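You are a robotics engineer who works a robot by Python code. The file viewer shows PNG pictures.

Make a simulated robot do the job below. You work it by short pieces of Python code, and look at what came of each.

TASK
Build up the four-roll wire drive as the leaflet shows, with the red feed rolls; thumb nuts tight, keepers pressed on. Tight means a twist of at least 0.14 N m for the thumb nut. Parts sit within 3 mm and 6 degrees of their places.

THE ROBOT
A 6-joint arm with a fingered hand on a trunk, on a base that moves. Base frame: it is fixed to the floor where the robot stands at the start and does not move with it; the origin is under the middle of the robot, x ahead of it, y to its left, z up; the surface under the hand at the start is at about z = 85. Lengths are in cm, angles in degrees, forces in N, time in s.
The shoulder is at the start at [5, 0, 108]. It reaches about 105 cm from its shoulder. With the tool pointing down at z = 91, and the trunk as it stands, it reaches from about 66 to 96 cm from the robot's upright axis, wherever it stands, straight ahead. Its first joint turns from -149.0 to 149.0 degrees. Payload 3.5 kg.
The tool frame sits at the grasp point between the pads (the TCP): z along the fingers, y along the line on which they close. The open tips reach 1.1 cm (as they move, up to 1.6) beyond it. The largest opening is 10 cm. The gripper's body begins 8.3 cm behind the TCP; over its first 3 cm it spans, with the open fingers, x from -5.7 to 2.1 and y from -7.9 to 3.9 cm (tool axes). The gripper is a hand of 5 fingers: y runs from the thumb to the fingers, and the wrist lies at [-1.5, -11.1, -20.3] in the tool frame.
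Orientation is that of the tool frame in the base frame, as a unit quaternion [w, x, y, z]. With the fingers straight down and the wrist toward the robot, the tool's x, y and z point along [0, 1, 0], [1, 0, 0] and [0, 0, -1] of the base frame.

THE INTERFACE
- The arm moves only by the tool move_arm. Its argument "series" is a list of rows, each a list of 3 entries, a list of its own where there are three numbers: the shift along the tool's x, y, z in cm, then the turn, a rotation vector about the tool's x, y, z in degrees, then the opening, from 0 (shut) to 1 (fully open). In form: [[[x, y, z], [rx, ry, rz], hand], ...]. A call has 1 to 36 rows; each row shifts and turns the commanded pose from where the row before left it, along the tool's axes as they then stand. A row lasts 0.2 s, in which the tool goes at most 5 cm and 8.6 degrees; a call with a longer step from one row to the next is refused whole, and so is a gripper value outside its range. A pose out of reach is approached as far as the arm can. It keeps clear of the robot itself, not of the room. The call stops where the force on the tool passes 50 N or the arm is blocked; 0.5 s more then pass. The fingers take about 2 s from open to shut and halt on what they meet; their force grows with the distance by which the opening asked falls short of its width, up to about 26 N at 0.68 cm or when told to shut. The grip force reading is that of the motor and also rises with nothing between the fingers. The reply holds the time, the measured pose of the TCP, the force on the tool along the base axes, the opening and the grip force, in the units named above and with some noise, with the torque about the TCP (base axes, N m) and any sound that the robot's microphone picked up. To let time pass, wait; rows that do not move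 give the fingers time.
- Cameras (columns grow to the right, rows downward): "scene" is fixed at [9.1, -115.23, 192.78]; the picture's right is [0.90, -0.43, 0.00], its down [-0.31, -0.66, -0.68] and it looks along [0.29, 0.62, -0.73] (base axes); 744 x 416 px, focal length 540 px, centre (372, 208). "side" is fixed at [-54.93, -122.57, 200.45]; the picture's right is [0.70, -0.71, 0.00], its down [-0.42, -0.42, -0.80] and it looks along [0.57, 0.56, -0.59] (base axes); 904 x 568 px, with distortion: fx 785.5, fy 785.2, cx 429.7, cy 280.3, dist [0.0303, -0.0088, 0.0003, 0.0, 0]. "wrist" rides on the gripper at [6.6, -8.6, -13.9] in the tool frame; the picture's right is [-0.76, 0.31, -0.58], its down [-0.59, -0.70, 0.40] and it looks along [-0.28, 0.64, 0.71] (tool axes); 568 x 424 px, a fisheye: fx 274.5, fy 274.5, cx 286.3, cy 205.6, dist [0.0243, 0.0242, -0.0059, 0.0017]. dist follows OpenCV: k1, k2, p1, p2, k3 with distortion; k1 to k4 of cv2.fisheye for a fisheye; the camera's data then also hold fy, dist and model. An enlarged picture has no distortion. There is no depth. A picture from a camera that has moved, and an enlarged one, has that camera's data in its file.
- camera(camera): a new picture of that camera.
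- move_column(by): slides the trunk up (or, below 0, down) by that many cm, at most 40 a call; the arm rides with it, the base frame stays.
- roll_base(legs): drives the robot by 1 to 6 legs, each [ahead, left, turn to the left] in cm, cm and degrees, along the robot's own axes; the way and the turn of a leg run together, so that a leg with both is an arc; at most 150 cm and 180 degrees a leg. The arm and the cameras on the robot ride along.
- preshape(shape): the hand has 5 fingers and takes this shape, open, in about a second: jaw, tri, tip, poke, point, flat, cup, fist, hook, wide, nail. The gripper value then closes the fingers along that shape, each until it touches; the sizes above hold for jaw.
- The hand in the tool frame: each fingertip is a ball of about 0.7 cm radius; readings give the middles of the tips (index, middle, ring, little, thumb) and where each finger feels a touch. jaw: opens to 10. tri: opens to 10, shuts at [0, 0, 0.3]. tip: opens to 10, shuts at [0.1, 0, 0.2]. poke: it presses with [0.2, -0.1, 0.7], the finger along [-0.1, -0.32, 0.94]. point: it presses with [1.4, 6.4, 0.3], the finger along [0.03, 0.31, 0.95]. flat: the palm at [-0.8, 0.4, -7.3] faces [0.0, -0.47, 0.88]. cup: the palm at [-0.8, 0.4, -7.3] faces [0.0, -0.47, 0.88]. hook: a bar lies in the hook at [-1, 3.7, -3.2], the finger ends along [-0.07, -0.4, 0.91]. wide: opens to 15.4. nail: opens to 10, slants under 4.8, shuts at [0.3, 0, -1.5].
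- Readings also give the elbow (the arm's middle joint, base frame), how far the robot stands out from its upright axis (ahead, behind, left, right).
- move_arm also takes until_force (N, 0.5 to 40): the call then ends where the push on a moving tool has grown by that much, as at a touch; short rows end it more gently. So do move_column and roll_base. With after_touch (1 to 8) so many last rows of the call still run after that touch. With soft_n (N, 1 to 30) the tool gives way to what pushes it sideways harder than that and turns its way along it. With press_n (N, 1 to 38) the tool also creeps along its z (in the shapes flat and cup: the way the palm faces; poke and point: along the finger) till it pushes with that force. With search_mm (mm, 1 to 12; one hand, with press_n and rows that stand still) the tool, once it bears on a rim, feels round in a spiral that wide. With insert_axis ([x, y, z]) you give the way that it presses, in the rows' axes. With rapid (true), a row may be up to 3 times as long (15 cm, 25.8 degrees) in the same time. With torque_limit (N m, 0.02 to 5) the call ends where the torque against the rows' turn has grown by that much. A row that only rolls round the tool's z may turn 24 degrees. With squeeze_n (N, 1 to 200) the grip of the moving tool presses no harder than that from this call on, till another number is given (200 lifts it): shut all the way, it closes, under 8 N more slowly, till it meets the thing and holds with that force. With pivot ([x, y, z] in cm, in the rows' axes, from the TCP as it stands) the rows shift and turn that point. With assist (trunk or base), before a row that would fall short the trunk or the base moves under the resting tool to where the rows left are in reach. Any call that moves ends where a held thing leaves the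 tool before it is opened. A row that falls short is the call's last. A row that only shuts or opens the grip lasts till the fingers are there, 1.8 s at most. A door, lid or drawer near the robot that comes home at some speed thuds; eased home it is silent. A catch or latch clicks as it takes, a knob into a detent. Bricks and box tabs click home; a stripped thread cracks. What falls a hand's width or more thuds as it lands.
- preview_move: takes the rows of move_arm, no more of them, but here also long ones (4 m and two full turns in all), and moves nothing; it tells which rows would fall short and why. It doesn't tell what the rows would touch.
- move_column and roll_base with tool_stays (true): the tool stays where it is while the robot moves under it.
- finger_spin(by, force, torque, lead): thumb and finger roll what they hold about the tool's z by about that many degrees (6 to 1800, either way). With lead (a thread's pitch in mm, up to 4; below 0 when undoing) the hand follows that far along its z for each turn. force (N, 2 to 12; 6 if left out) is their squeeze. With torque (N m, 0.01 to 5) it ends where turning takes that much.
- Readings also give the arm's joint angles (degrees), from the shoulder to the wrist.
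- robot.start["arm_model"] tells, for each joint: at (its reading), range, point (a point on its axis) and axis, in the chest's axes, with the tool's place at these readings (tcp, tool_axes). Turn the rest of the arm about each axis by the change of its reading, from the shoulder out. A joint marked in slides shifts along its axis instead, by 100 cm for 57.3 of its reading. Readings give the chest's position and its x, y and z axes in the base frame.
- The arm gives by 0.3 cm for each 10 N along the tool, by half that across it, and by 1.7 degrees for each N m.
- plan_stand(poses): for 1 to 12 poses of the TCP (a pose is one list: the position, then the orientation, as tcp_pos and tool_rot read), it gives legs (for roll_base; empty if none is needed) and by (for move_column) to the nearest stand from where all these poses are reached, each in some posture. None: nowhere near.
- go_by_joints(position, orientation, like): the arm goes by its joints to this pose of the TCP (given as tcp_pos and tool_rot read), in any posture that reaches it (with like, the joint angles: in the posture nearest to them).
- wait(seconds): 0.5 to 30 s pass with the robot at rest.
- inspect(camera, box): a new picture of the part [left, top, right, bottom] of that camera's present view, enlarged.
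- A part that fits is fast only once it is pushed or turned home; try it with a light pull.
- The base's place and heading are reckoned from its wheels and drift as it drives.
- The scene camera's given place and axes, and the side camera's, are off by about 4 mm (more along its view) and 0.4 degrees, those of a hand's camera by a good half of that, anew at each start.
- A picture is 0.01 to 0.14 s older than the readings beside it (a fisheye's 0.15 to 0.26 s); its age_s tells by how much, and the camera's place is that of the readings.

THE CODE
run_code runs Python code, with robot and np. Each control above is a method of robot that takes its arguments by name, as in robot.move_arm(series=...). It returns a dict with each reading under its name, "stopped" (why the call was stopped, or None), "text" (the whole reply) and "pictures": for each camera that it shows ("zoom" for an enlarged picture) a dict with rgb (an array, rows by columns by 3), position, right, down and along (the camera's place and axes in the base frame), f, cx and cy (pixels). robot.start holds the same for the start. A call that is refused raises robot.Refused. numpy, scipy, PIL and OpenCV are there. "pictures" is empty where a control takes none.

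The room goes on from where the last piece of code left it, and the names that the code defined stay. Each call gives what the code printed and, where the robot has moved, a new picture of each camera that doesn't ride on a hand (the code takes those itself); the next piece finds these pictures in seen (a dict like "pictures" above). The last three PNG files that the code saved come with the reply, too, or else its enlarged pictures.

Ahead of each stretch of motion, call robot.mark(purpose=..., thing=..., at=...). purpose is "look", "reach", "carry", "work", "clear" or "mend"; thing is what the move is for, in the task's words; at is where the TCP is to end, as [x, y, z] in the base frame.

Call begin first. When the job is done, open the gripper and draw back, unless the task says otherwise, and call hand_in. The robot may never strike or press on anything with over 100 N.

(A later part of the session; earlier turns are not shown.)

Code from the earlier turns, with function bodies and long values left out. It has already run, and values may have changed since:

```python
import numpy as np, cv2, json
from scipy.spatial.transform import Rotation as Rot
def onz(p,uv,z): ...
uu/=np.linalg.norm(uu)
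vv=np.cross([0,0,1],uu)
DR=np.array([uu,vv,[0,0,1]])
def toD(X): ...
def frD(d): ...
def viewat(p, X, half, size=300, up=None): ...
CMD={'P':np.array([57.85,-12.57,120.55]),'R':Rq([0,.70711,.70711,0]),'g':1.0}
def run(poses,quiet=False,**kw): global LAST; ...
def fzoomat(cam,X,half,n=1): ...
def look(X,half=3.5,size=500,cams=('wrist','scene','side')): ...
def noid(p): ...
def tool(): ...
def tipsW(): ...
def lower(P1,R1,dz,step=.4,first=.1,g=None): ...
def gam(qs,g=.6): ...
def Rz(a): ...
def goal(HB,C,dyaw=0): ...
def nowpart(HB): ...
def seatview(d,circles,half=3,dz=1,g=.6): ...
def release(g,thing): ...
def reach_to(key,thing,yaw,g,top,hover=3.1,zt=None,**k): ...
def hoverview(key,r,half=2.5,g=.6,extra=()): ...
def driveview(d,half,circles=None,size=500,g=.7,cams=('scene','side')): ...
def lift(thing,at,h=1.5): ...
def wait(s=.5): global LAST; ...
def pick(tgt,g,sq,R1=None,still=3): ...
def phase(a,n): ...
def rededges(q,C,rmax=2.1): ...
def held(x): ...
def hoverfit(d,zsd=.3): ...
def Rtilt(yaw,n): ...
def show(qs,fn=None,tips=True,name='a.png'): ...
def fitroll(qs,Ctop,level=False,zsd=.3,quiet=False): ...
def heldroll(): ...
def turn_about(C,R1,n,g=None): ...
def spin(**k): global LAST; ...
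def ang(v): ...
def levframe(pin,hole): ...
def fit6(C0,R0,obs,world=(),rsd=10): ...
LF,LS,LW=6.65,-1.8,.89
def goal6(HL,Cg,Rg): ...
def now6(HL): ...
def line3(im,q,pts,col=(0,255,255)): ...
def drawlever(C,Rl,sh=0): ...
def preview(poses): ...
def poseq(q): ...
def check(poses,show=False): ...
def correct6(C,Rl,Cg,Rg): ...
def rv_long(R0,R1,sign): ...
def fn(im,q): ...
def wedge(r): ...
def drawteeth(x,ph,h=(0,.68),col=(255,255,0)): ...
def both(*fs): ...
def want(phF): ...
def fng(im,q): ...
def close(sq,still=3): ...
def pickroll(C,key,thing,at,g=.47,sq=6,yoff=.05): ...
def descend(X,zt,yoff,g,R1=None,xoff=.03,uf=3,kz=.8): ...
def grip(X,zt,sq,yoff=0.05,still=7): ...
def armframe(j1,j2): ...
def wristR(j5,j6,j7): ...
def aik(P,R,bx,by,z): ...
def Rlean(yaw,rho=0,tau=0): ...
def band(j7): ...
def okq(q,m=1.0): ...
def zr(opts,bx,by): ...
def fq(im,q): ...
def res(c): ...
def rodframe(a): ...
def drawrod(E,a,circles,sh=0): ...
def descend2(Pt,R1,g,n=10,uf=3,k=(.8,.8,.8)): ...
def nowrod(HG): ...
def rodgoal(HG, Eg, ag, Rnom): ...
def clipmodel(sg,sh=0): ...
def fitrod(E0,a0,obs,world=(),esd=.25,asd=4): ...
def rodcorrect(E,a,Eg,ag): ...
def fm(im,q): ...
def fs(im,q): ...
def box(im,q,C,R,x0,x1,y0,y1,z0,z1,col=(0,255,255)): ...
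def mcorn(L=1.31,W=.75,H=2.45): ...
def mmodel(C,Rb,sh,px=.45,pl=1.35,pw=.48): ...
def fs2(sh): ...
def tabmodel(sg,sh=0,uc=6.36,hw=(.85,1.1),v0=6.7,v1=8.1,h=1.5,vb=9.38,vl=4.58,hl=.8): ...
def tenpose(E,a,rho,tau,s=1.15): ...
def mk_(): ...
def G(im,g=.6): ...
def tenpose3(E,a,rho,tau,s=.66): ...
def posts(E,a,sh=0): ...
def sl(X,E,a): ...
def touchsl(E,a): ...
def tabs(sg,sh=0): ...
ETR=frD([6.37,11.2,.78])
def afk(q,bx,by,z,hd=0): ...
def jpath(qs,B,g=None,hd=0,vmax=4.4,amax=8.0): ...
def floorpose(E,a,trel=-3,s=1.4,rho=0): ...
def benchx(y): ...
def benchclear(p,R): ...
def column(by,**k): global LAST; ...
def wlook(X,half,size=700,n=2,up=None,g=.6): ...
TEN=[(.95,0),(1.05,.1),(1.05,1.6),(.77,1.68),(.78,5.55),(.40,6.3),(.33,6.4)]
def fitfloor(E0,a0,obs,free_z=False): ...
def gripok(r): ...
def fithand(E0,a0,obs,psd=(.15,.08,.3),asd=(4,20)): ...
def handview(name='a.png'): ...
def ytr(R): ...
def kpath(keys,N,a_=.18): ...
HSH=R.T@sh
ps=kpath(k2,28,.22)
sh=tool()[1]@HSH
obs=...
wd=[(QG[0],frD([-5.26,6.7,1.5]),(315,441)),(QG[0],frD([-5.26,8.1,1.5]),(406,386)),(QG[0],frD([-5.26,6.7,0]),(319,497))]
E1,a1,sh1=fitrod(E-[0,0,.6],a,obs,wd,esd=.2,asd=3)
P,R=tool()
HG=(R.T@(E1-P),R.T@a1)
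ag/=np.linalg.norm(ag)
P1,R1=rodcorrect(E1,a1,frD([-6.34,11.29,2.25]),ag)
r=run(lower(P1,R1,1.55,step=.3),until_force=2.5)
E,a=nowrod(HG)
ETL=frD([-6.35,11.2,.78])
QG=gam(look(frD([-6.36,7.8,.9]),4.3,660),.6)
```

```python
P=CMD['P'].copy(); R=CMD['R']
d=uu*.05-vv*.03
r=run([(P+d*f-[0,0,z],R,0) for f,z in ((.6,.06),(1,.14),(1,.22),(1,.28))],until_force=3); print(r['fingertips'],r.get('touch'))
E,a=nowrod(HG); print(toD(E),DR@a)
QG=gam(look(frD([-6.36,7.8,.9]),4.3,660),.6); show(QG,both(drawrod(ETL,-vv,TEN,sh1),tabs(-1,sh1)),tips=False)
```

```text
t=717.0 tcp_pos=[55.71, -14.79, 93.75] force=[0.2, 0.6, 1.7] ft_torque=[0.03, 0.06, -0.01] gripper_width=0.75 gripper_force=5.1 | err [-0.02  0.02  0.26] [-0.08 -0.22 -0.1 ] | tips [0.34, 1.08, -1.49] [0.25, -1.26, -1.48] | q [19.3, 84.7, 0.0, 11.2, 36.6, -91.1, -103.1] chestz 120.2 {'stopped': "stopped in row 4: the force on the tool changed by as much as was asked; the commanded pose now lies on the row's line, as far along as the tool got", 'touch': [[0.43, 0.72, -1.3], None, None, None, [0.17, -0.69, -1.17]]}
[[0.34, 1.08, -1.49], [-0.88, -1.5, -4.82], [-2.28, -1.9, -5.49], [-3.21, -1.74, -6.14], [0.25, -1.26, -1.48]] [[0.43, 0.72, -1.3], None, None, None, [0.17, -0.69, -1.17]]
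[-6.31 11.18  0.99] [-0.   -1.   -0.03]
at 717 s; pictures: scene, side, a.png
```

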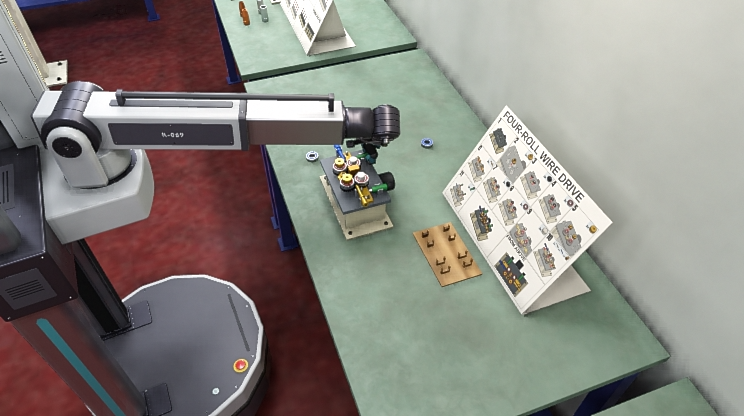

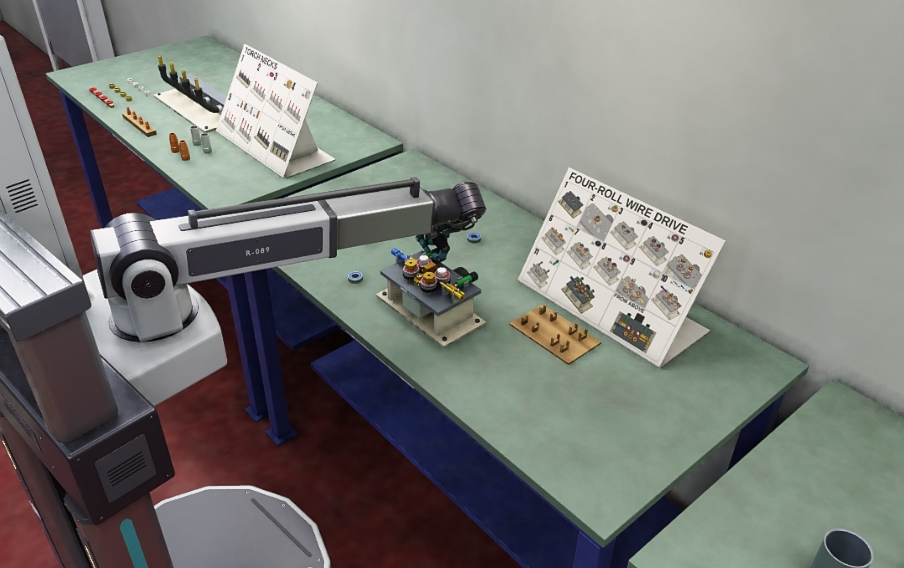

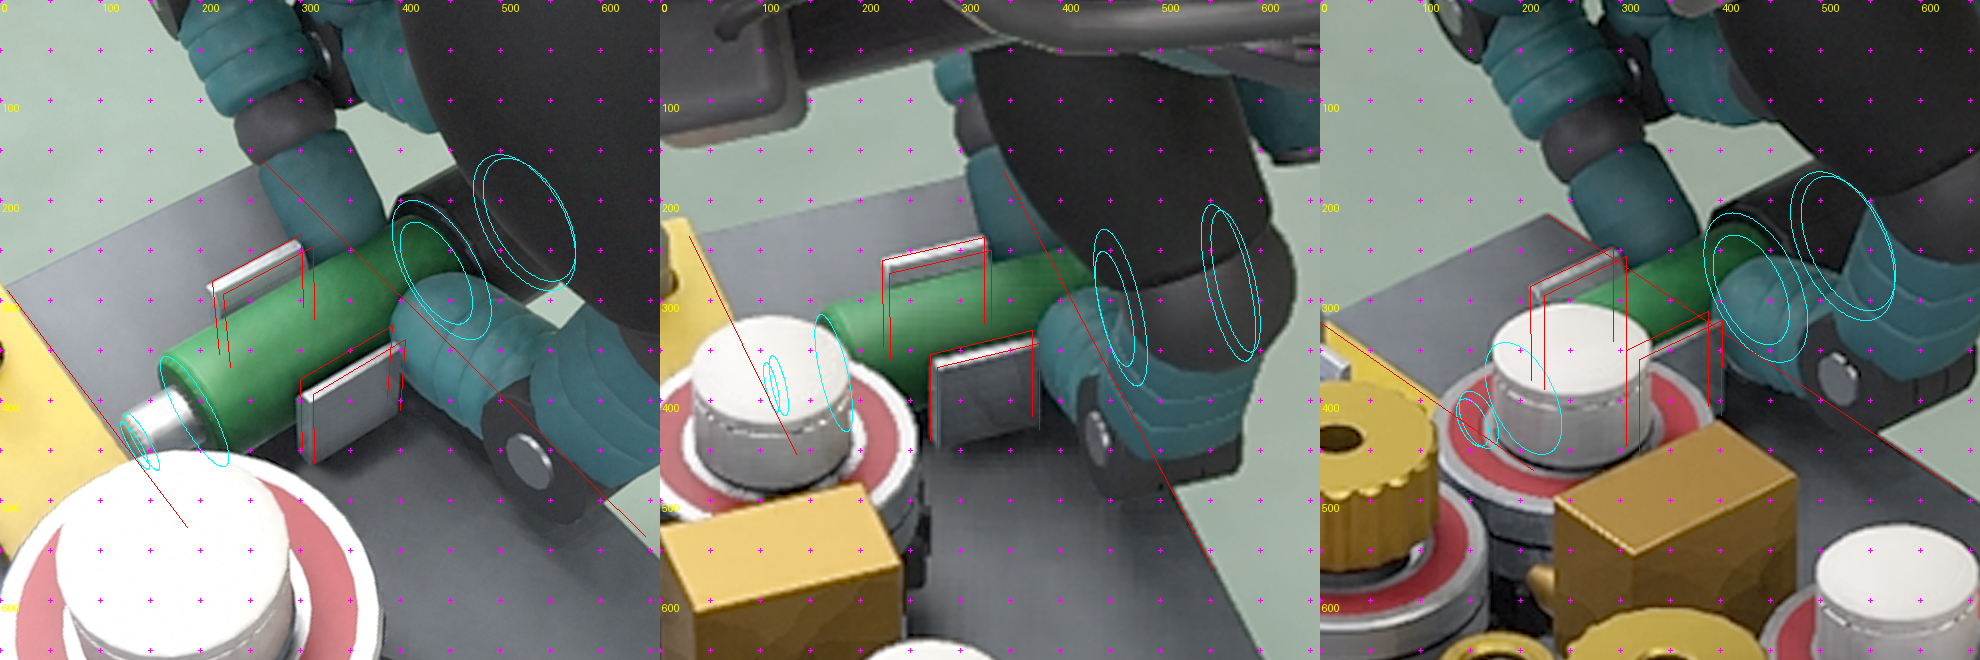

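```python
r=release(.29,'tension unit'); print(r['fingertips'],r.get('touch'))
P=CMD['P'].copy(); R=CMD['R']
robot.mark(purpose='clear',thing='tension unit',at=[float(v) for v in (P+[0,0,6]).round(1)])
R6=Rlean(ytr(R)[0],0,-8)
ps=[(P+[0,0,z],Rot.from_rotvec(Rot.from_matrix(R6@R.T).as_rotvec()*f).as_matrix()@R,.29) for z,f in ((.3,0),(1.1,0),(2.4,.15),(3.9,.45),(5.1,.75),(5.8,.95),(6,1))]
if check(ps):
    r=run(ps)
QG=gam(look(frD([-6.36,7.8,.9]),4.3,660),.6); show(QG,both(drawrod(ETL,-vv,TEN,sh1),tabs(-1,sh1)),tips=False)
```

```text
t=718.8 tcp_pos=[55.72, -14.8, 93.72] force=[-0.1, -0.5, 0.2] ft_torque=[0.04, -0.02, -0.02] gripper_width=2.88 gripper_force=0.1 | err [ 0.01 -0.01 -0.03] [-0.08 -0.22 -0.1 ] | tips [0.2, 2.17, -1.4] [0.28, -2.12, -1.53] | q [19.3, 84.7, 0.0, 11.2, 36.6, -91.1, -103.1] chestz 120.2 {'mean force': [-0.25, 0.2, 0.19]}
[[0.2, 2.17, -1.4], [-0.78, -1.16, -3.3], [-2.32, -1.63, -4.14], [-3.3, -1.57, -4.88], [0.28, -2.12, -1.53]] None
t=720.5 tcp_pos=[55.75, -15.04, 99.79] force=[0.4, 0.6, -0.2] ft_torque=[0.01, -0.02, 0.01] gripper_width=2.82 gripper_force=0.1 | err [ 0.04 -0.25  0.04] [-0.12 -0.04 -0.01] | tips [0.2, 2.17, -1.4] [0.28, -2.12, -1.53] | q [19.7, 89.7, 0.0, 9.7, 37.7, -90.4, -104.1] chestz 120.2 {}
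at 720 s; pictures: scene, side, a.png
```

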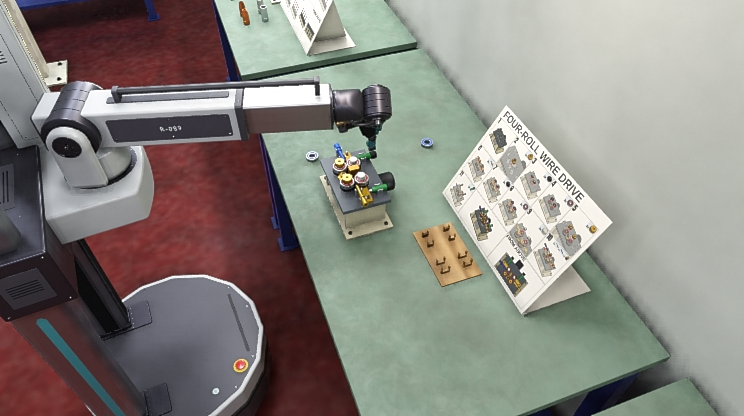

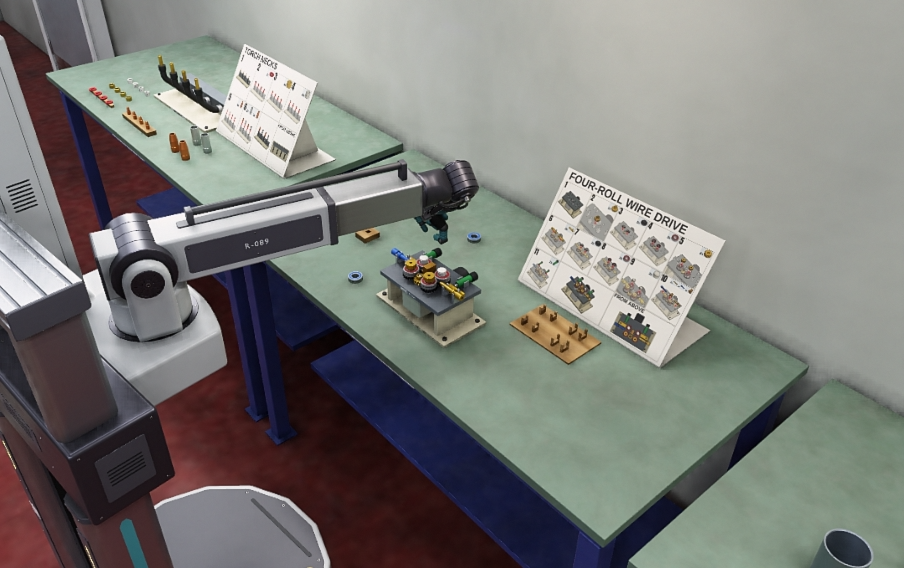

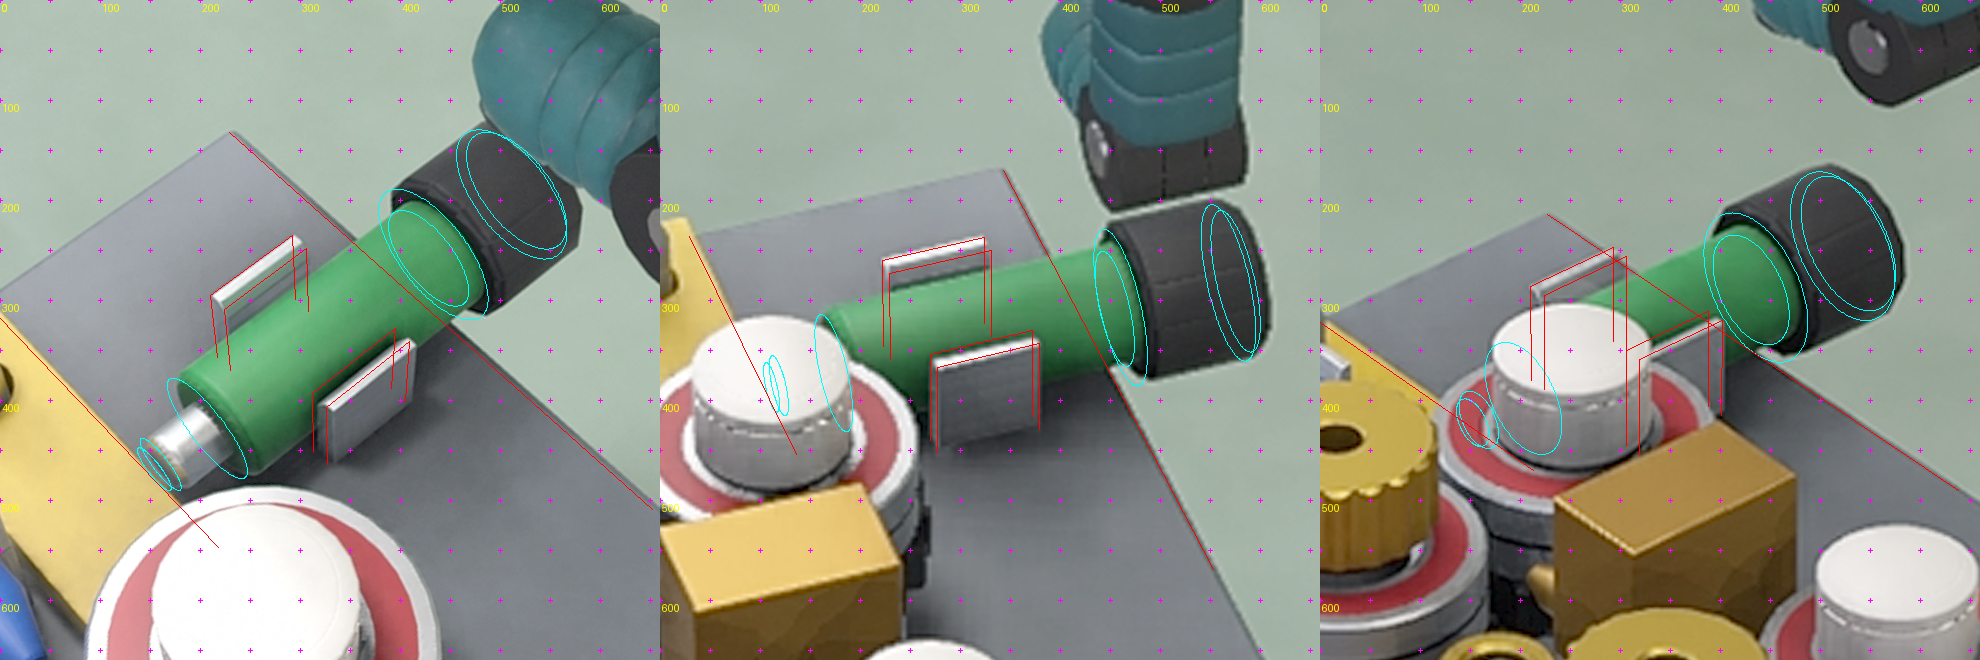

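```python
import inspect as _i
robot.mark(purpose='clear',thing='left tension unit',at=[45,-15,112])
aL=-np.array(vv) if len(np.array(vv))==3 else None
print(vv,uu,DR)
Xl=frD([-6.35,8.0,.78]); Xr=frD([6.35,8.0,.78])
qs=look(Xl,4.5,700)+look(Xr,4.5,700)
def fn(im,q):
    drawrod(ETL,aL,TEN,sh1)(im,q); drawrod(ETR,aL,TEN,sh1)(im,q)
show(qs,None,tips=False,name='a.png')
show(qs,fn,tips=False,name='b.png')
QH=qs
```

```text
[ 1.   -0.09  0.  ] [-0.09 -1.    0.  ] [[-0.09 -1.    0.  ]
 [ 1.   -0.09  0.  ]
 [ 0.    0.    1.  ]]
at 720 s; pictures: none, as the robot has not moved
```

View a.png

```text
The path a.png is not an absolute path, it should start with `/`. Maybe you meant /a.png?
```

```python
import os
print(os.getcwd(), os.listdir('.')[:20])
from PIL import Image
Image.open('a.png').save('c.png'); Image.open('b.png').save('d.png')
```

```text
/workdir/runs/start0 ['now.json', '.link', '.new', 'a.png', '.mark', 'c.png', '.shown', 'printed.txt', 'pics', 'b.png']
at 720 s; pictures: none, as the robot has not moved
```

View /workdir/runs/start0/a.png

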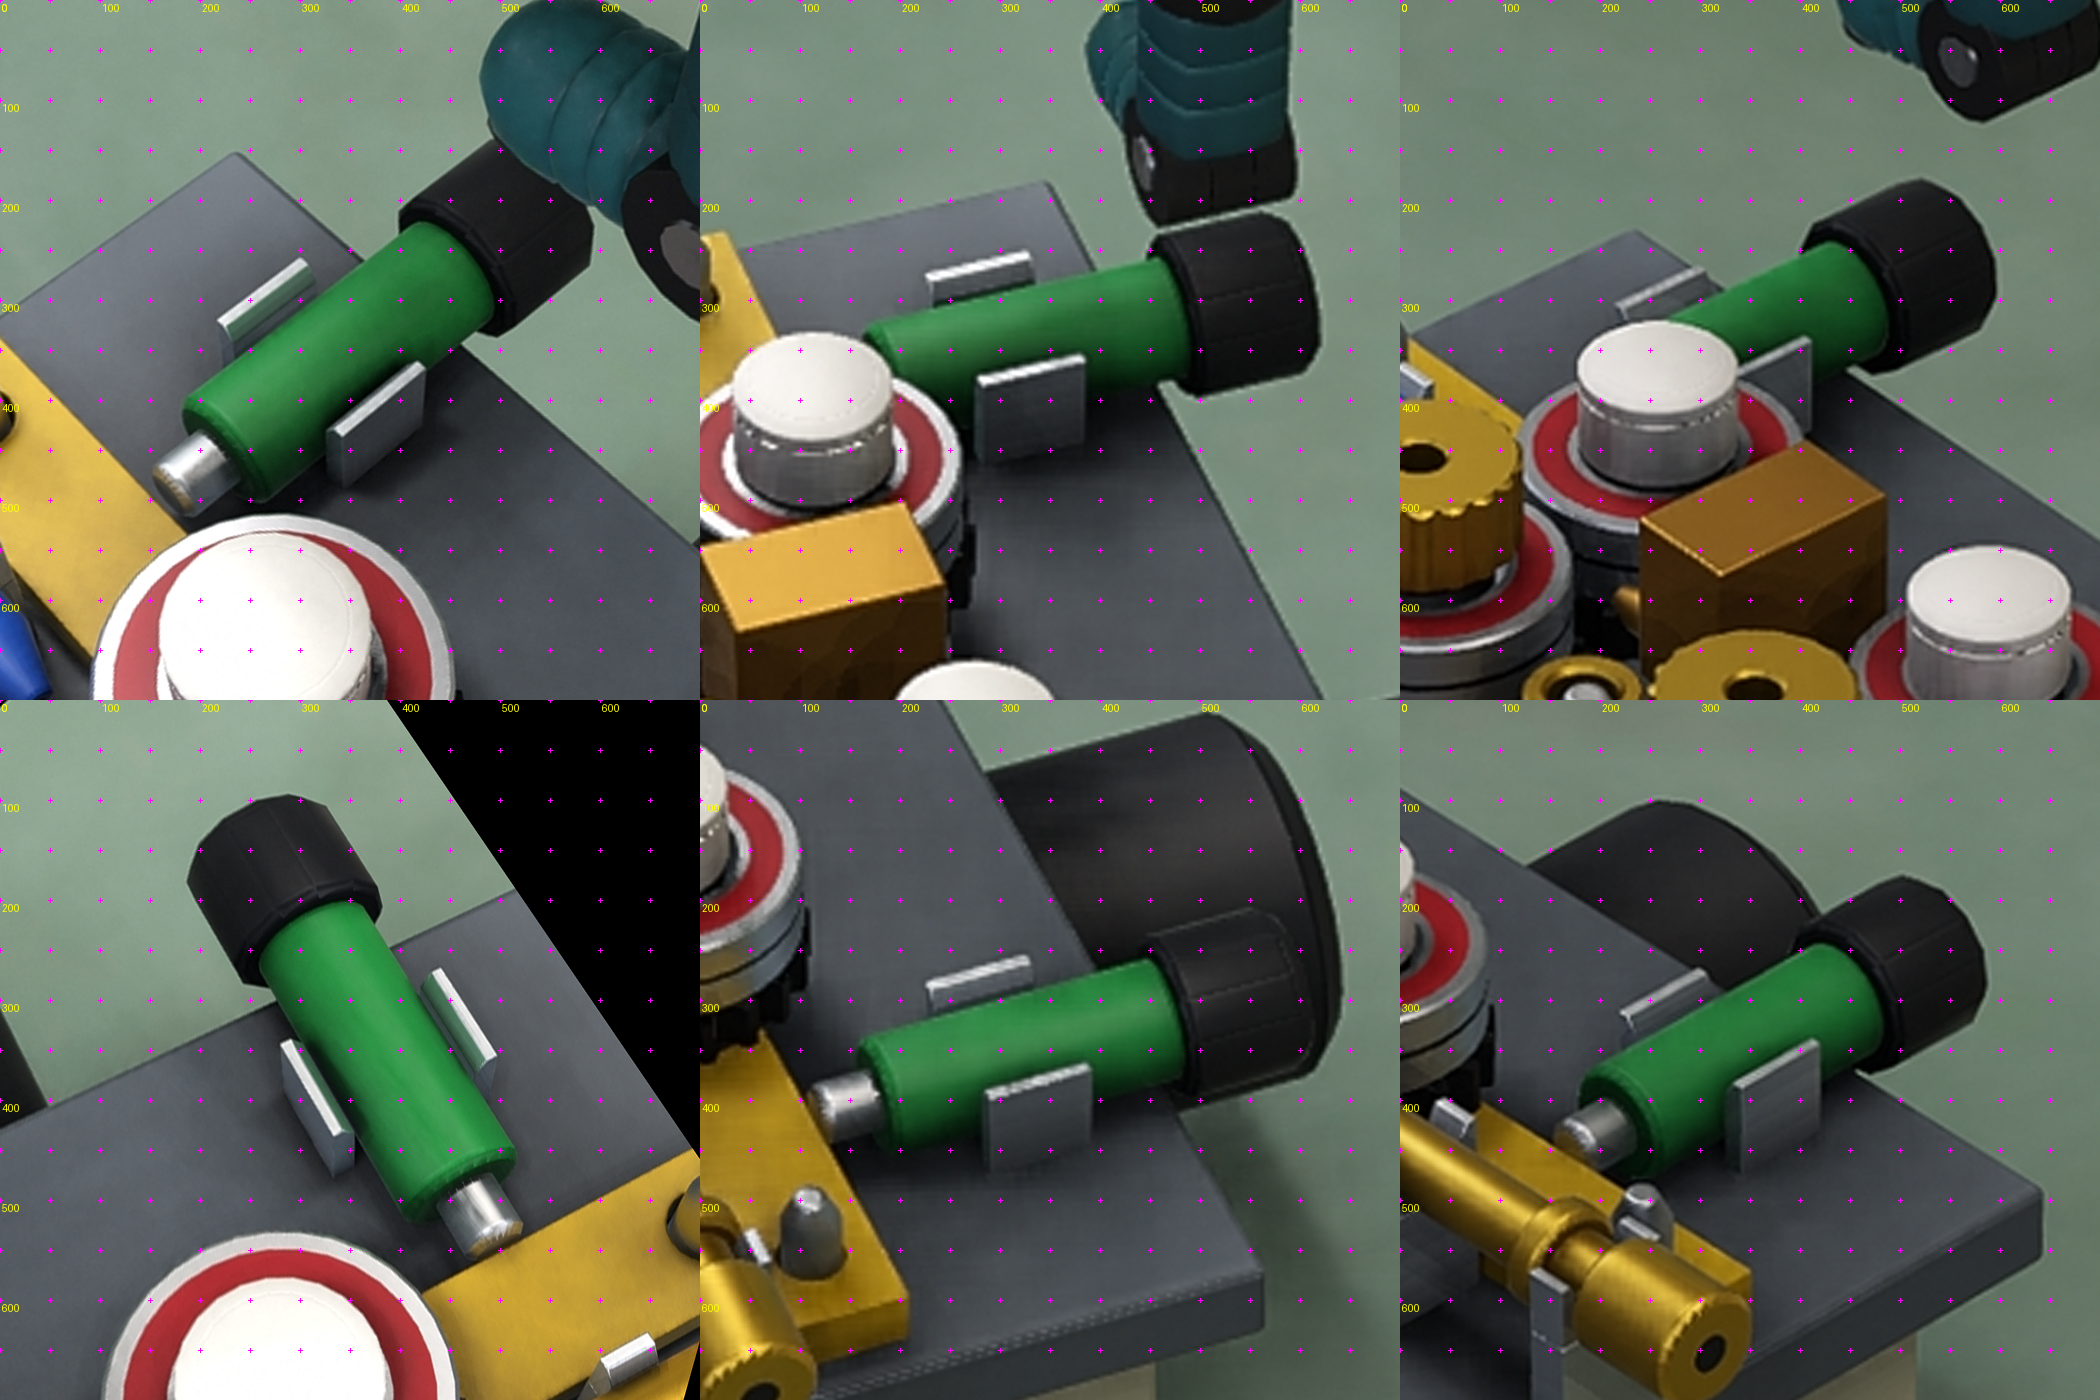

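View /workdir/runs/start0/b.png

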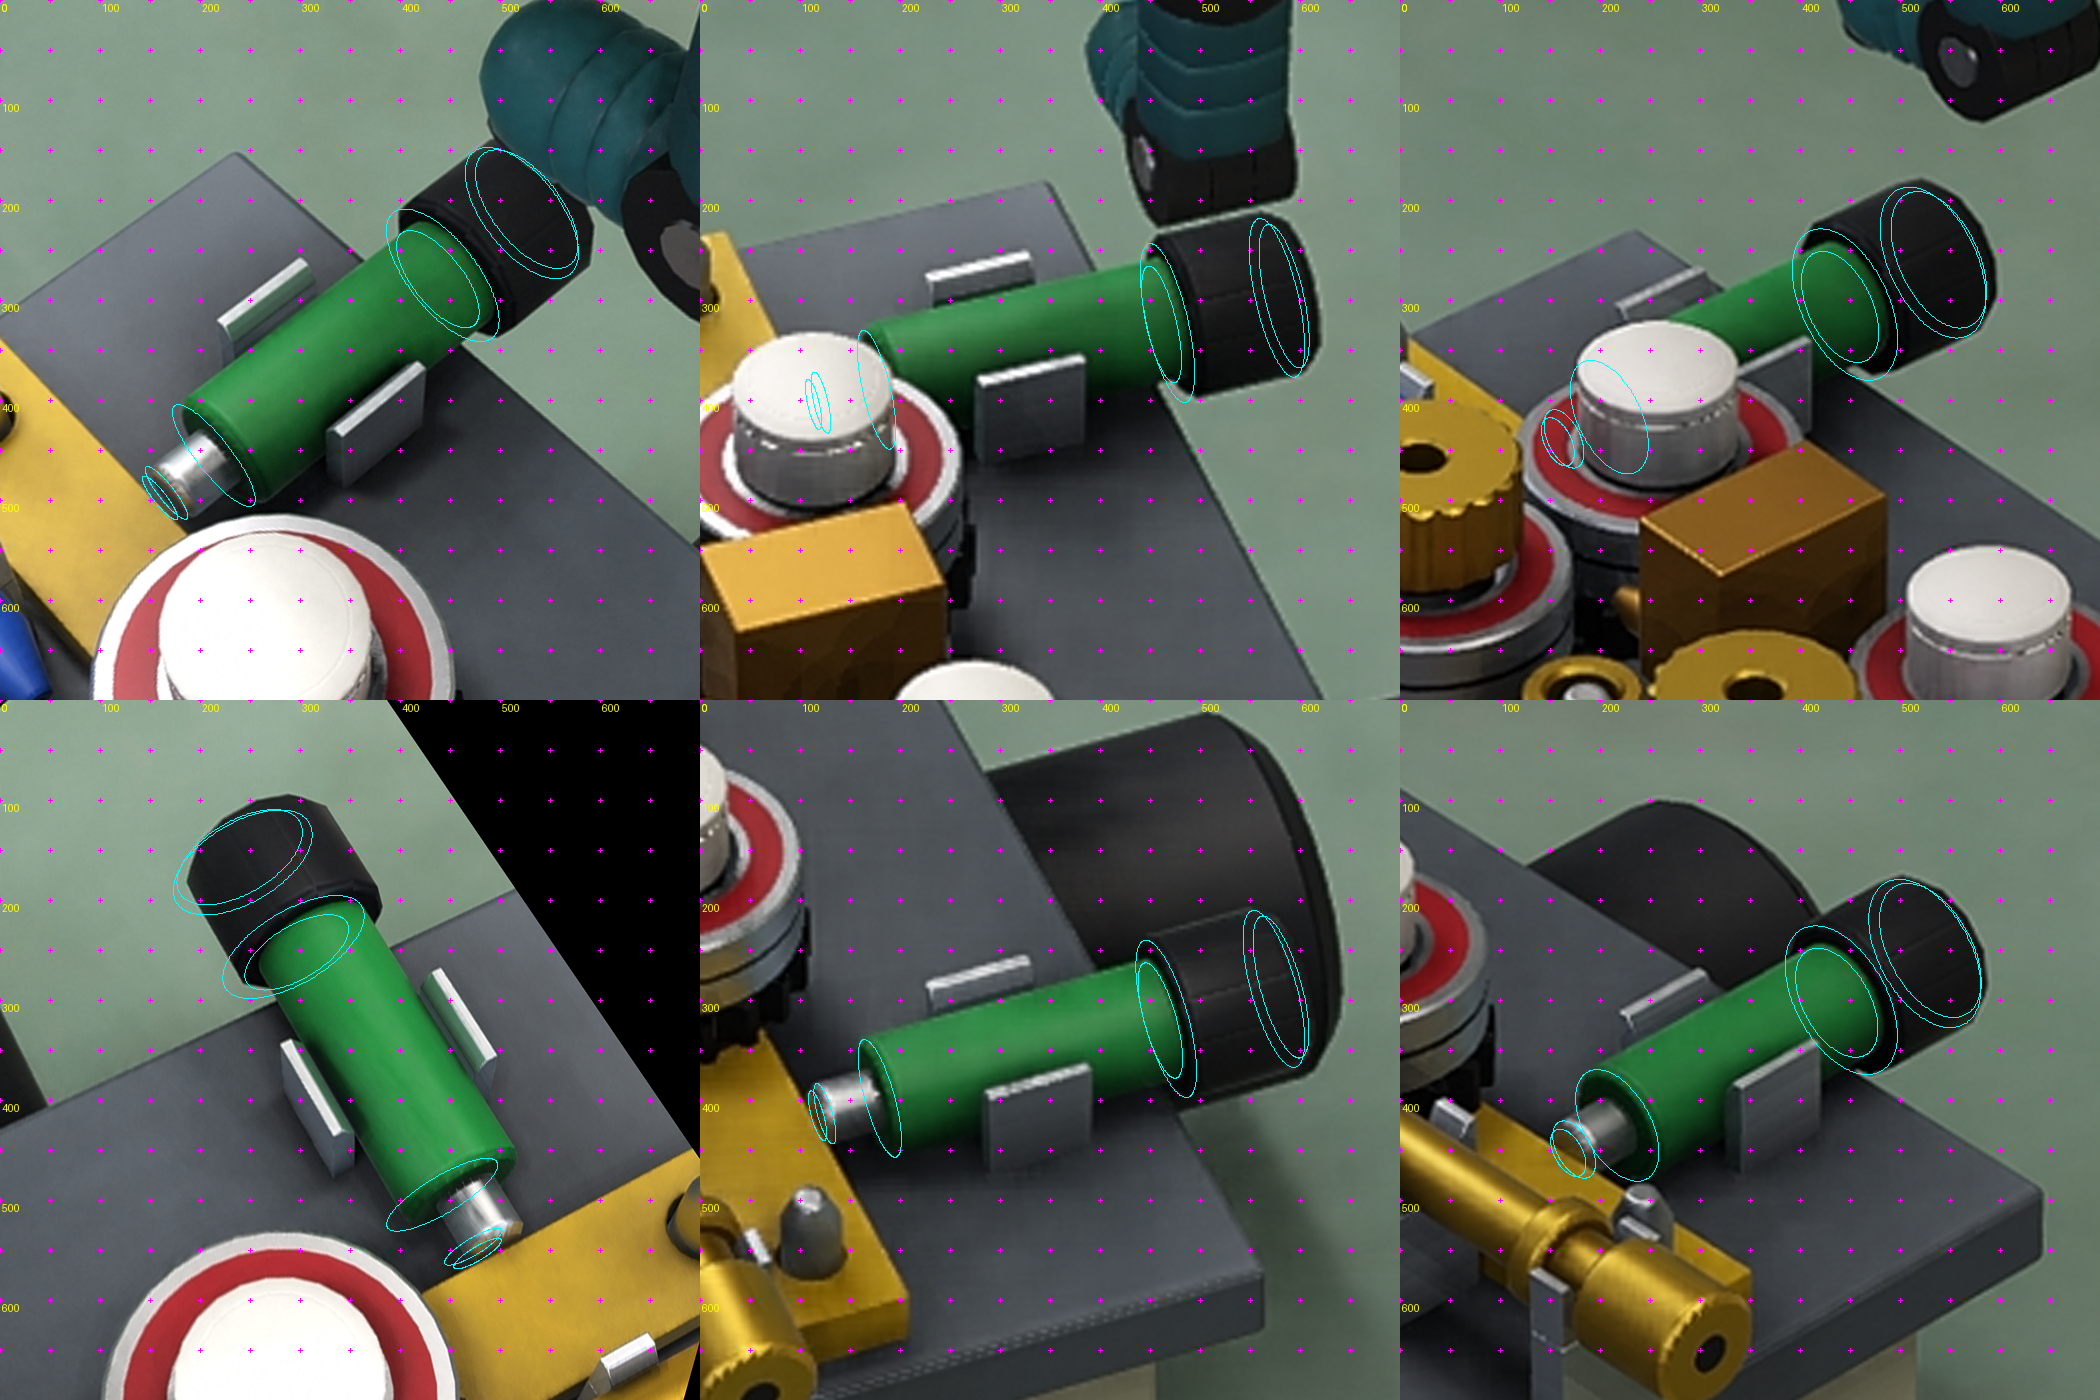

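```python
print(sorted(os.listdir('pics'))[:10], len(os.listdir('pics')))
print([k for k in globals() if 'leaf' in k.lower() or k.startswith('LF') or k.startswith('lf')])
qs=[viewat(fzoomat(c,[79,-30,99],26,2),[79,-30,99],26,1000) for c in ('scene','side')]
show(qs,None,tips=False,name='a.png')
```

```text
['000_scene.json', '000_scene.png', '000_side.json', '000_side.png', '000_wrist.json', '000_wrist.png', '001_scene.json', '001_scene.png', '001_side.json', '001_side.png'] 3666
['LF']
at 720 s; pictures: a.png
```

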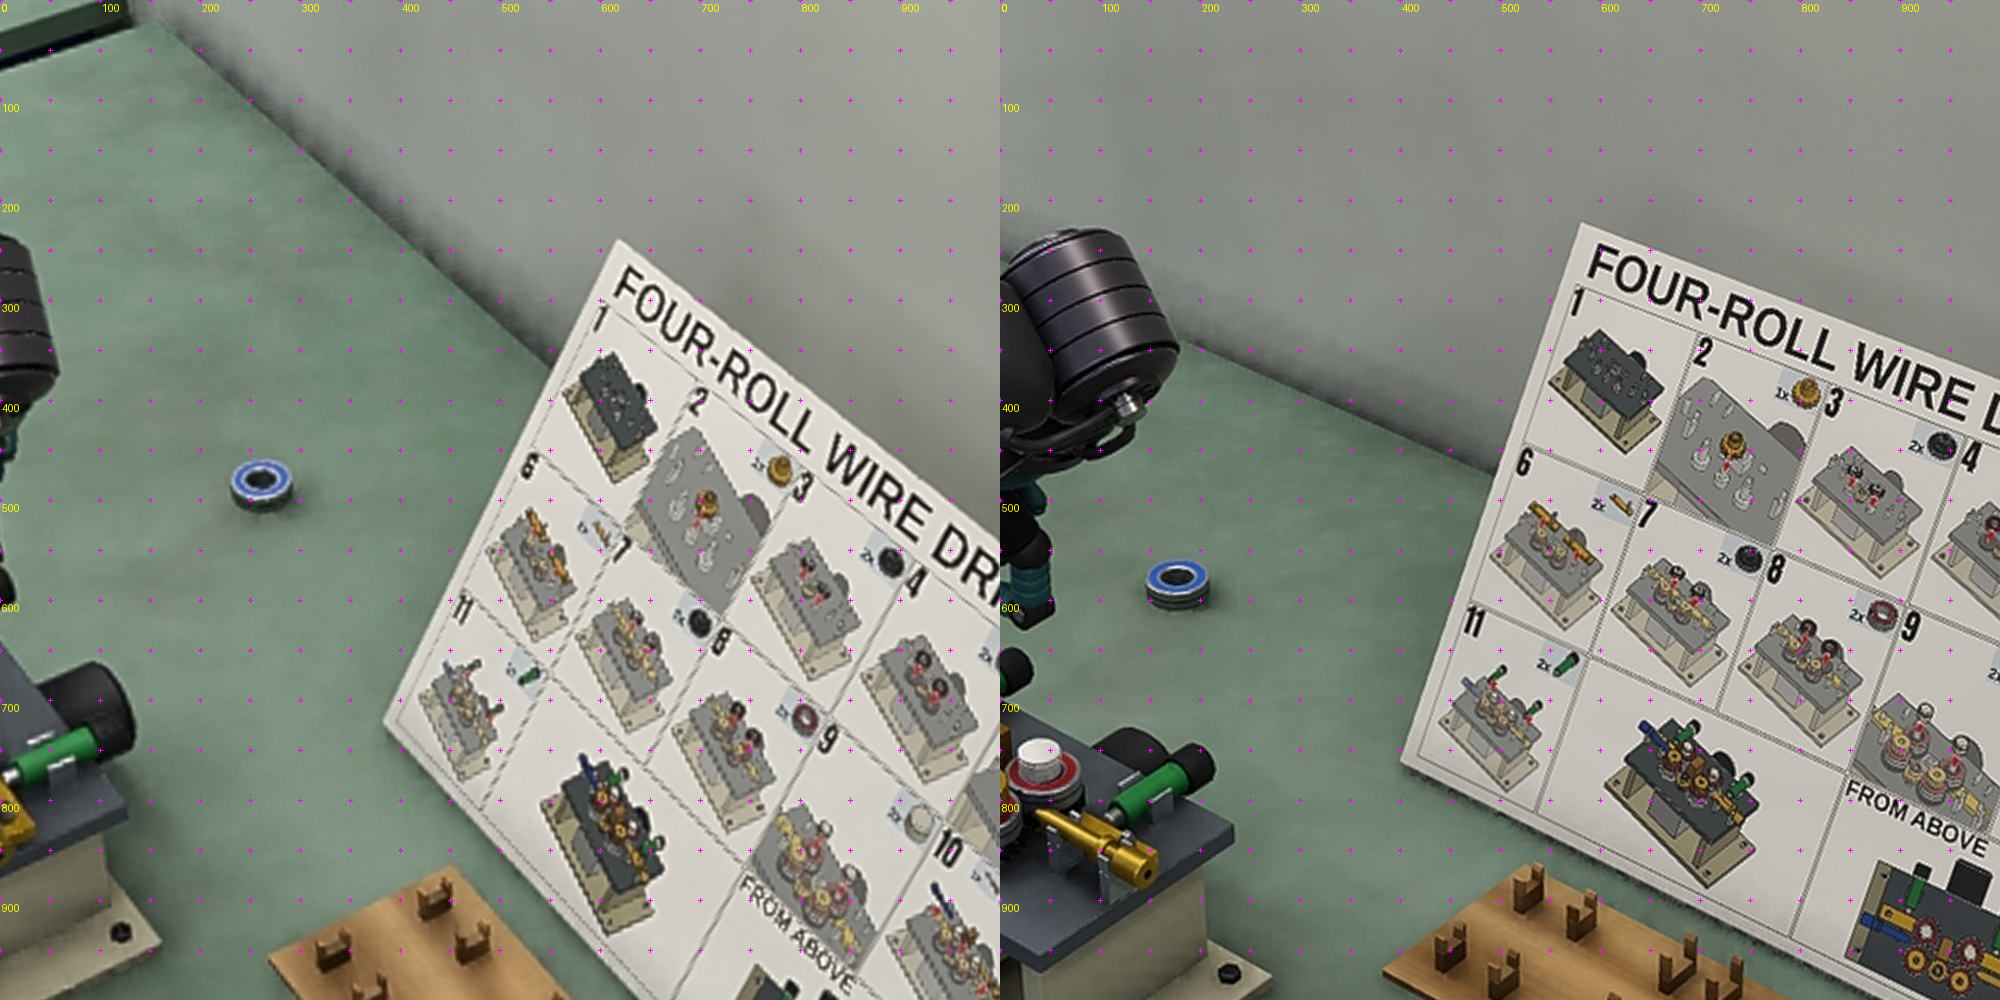

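View /workdir/runs/start0/a.png

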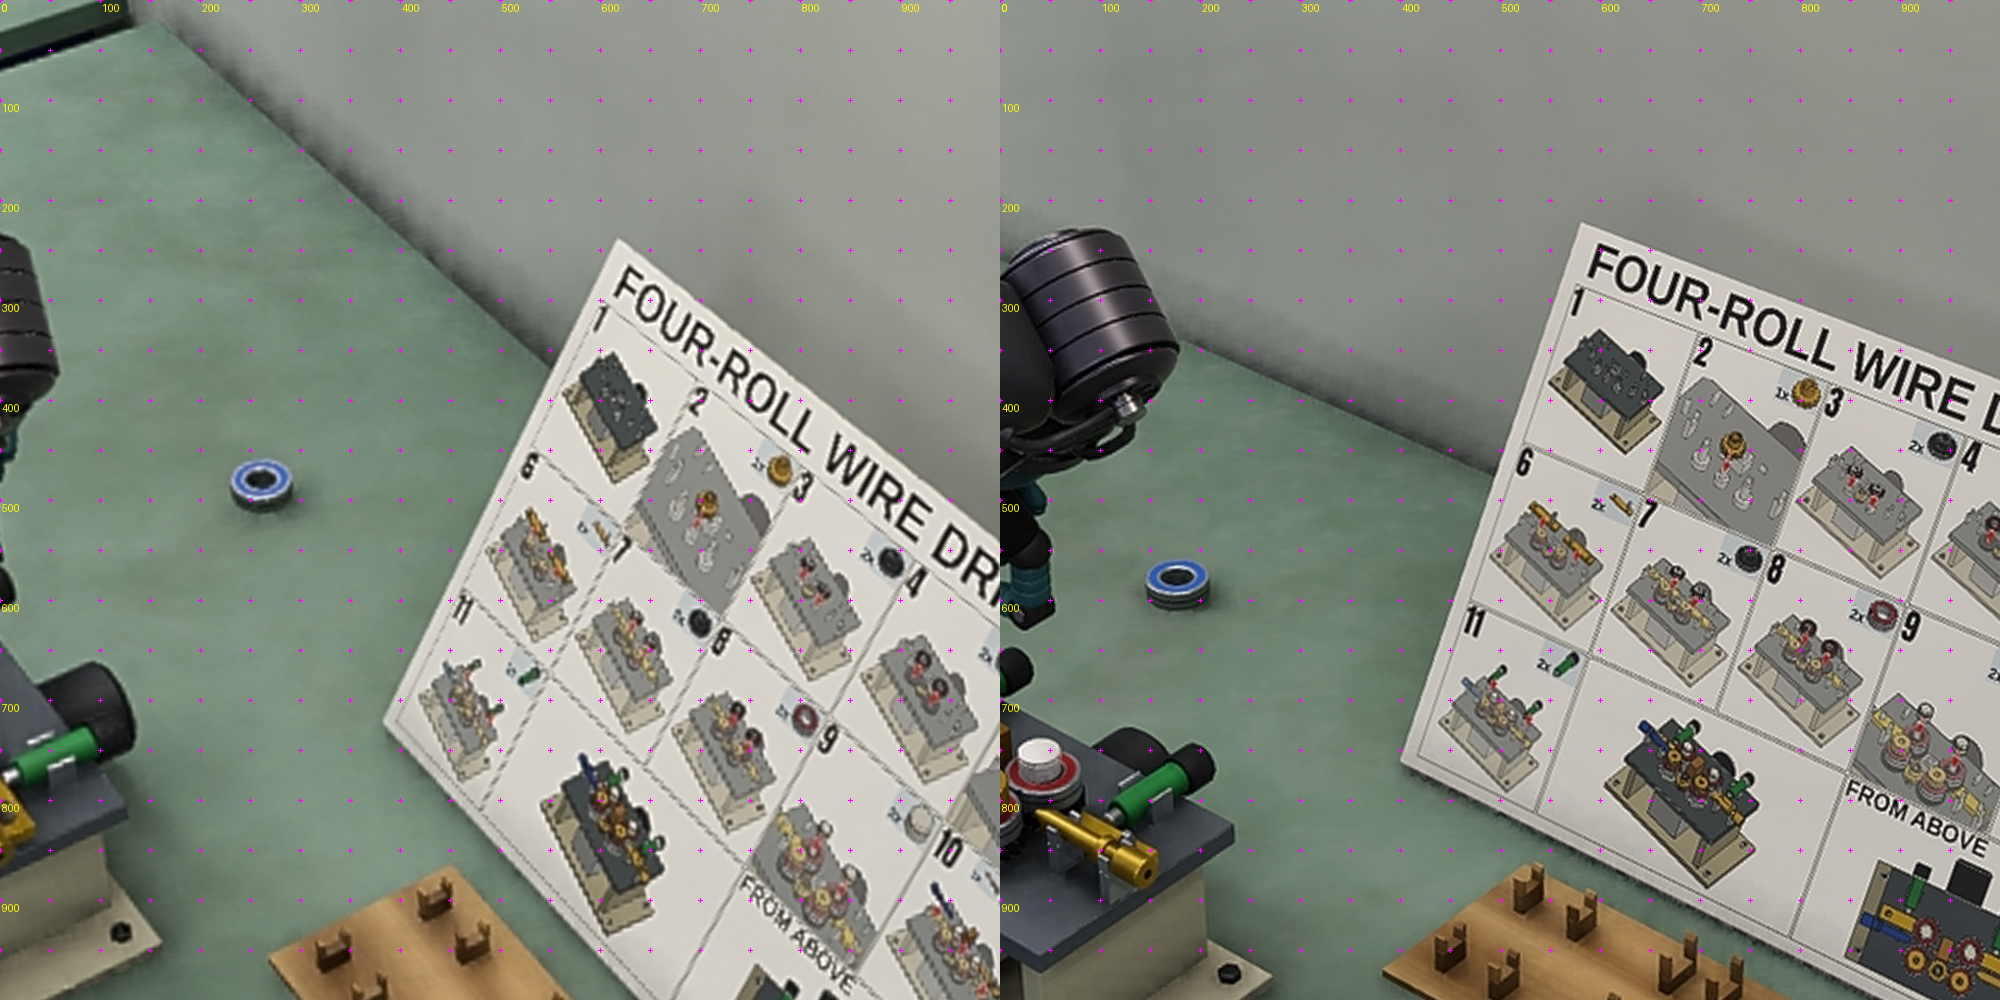

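```python
print(type(LF), LF if not isinstance(LF,dict) else LF.keys())
q=qs[1]
# ray through the FROM ABOVE picture in the side view
def rayq(q,u,v): 
    d=np.array(q['along'])+np.array(q['right'])*(u-q['cx'])/q['f']+np.array(q['down'])*(v-q['cy'])/q['f']; return d/np.linalg.norm(d)
d=rayq(q,950,935); o=np.array(q['position']); X=o+d*(89.5-o[2])/d[2]; print(X)
XA=X
qa=[viewat(fzoomat(c,X,6.5,6),X,6.5,1000) for c in ('side','scene')]
show(qa,None,tips=False,name='a.png')
def knob(q,k): pass
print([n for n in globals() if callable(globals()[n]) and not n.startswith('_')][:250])
```

```text
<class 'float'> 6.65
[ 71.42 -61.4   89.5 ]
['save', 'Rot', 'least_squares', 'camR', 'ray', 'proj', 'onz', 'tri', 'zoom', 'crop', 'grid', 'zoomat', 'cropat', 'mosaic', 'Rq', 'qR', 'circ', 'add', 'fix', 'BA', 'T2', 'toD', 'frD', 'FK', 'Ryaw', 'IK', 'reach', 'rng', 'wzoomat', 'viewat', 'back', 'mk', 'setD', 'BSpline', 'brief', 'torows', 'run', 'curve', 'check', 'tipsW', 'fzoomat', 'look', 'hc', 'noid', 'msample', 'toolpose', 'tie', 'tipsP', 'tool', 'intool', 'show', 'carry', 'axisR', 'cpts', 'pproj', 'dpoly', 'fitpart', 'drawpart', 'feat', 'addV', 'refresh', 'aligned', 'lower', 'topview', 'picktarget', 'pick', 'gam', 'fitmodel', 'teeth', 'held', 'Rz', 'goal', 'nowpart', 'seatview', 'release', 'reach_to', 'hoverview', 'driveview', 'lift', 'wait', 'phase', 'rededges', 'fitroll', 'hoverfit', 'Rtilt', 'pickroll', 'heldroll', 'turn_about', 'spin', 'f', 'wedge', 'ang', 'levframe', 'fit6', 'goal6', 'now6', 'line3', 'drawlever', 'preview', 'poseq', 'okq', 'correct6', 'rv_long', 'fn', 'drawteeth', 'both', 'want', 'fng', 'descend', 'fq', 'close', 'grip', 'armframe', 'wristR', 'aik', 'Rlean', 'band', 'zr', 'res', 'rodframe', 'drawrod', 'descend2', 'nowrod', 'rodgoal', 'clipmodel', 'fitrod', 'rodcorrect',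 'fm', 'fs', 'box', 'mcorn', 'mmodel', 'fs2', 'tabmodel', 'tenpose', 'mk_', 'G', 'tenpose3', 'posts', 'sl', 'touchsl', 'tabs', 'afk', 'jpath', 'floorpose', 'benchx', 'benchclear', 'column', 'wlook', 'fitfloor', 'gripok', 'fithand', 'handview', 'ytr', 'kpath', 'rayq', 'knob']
at 720 s; pictures: a.png
```

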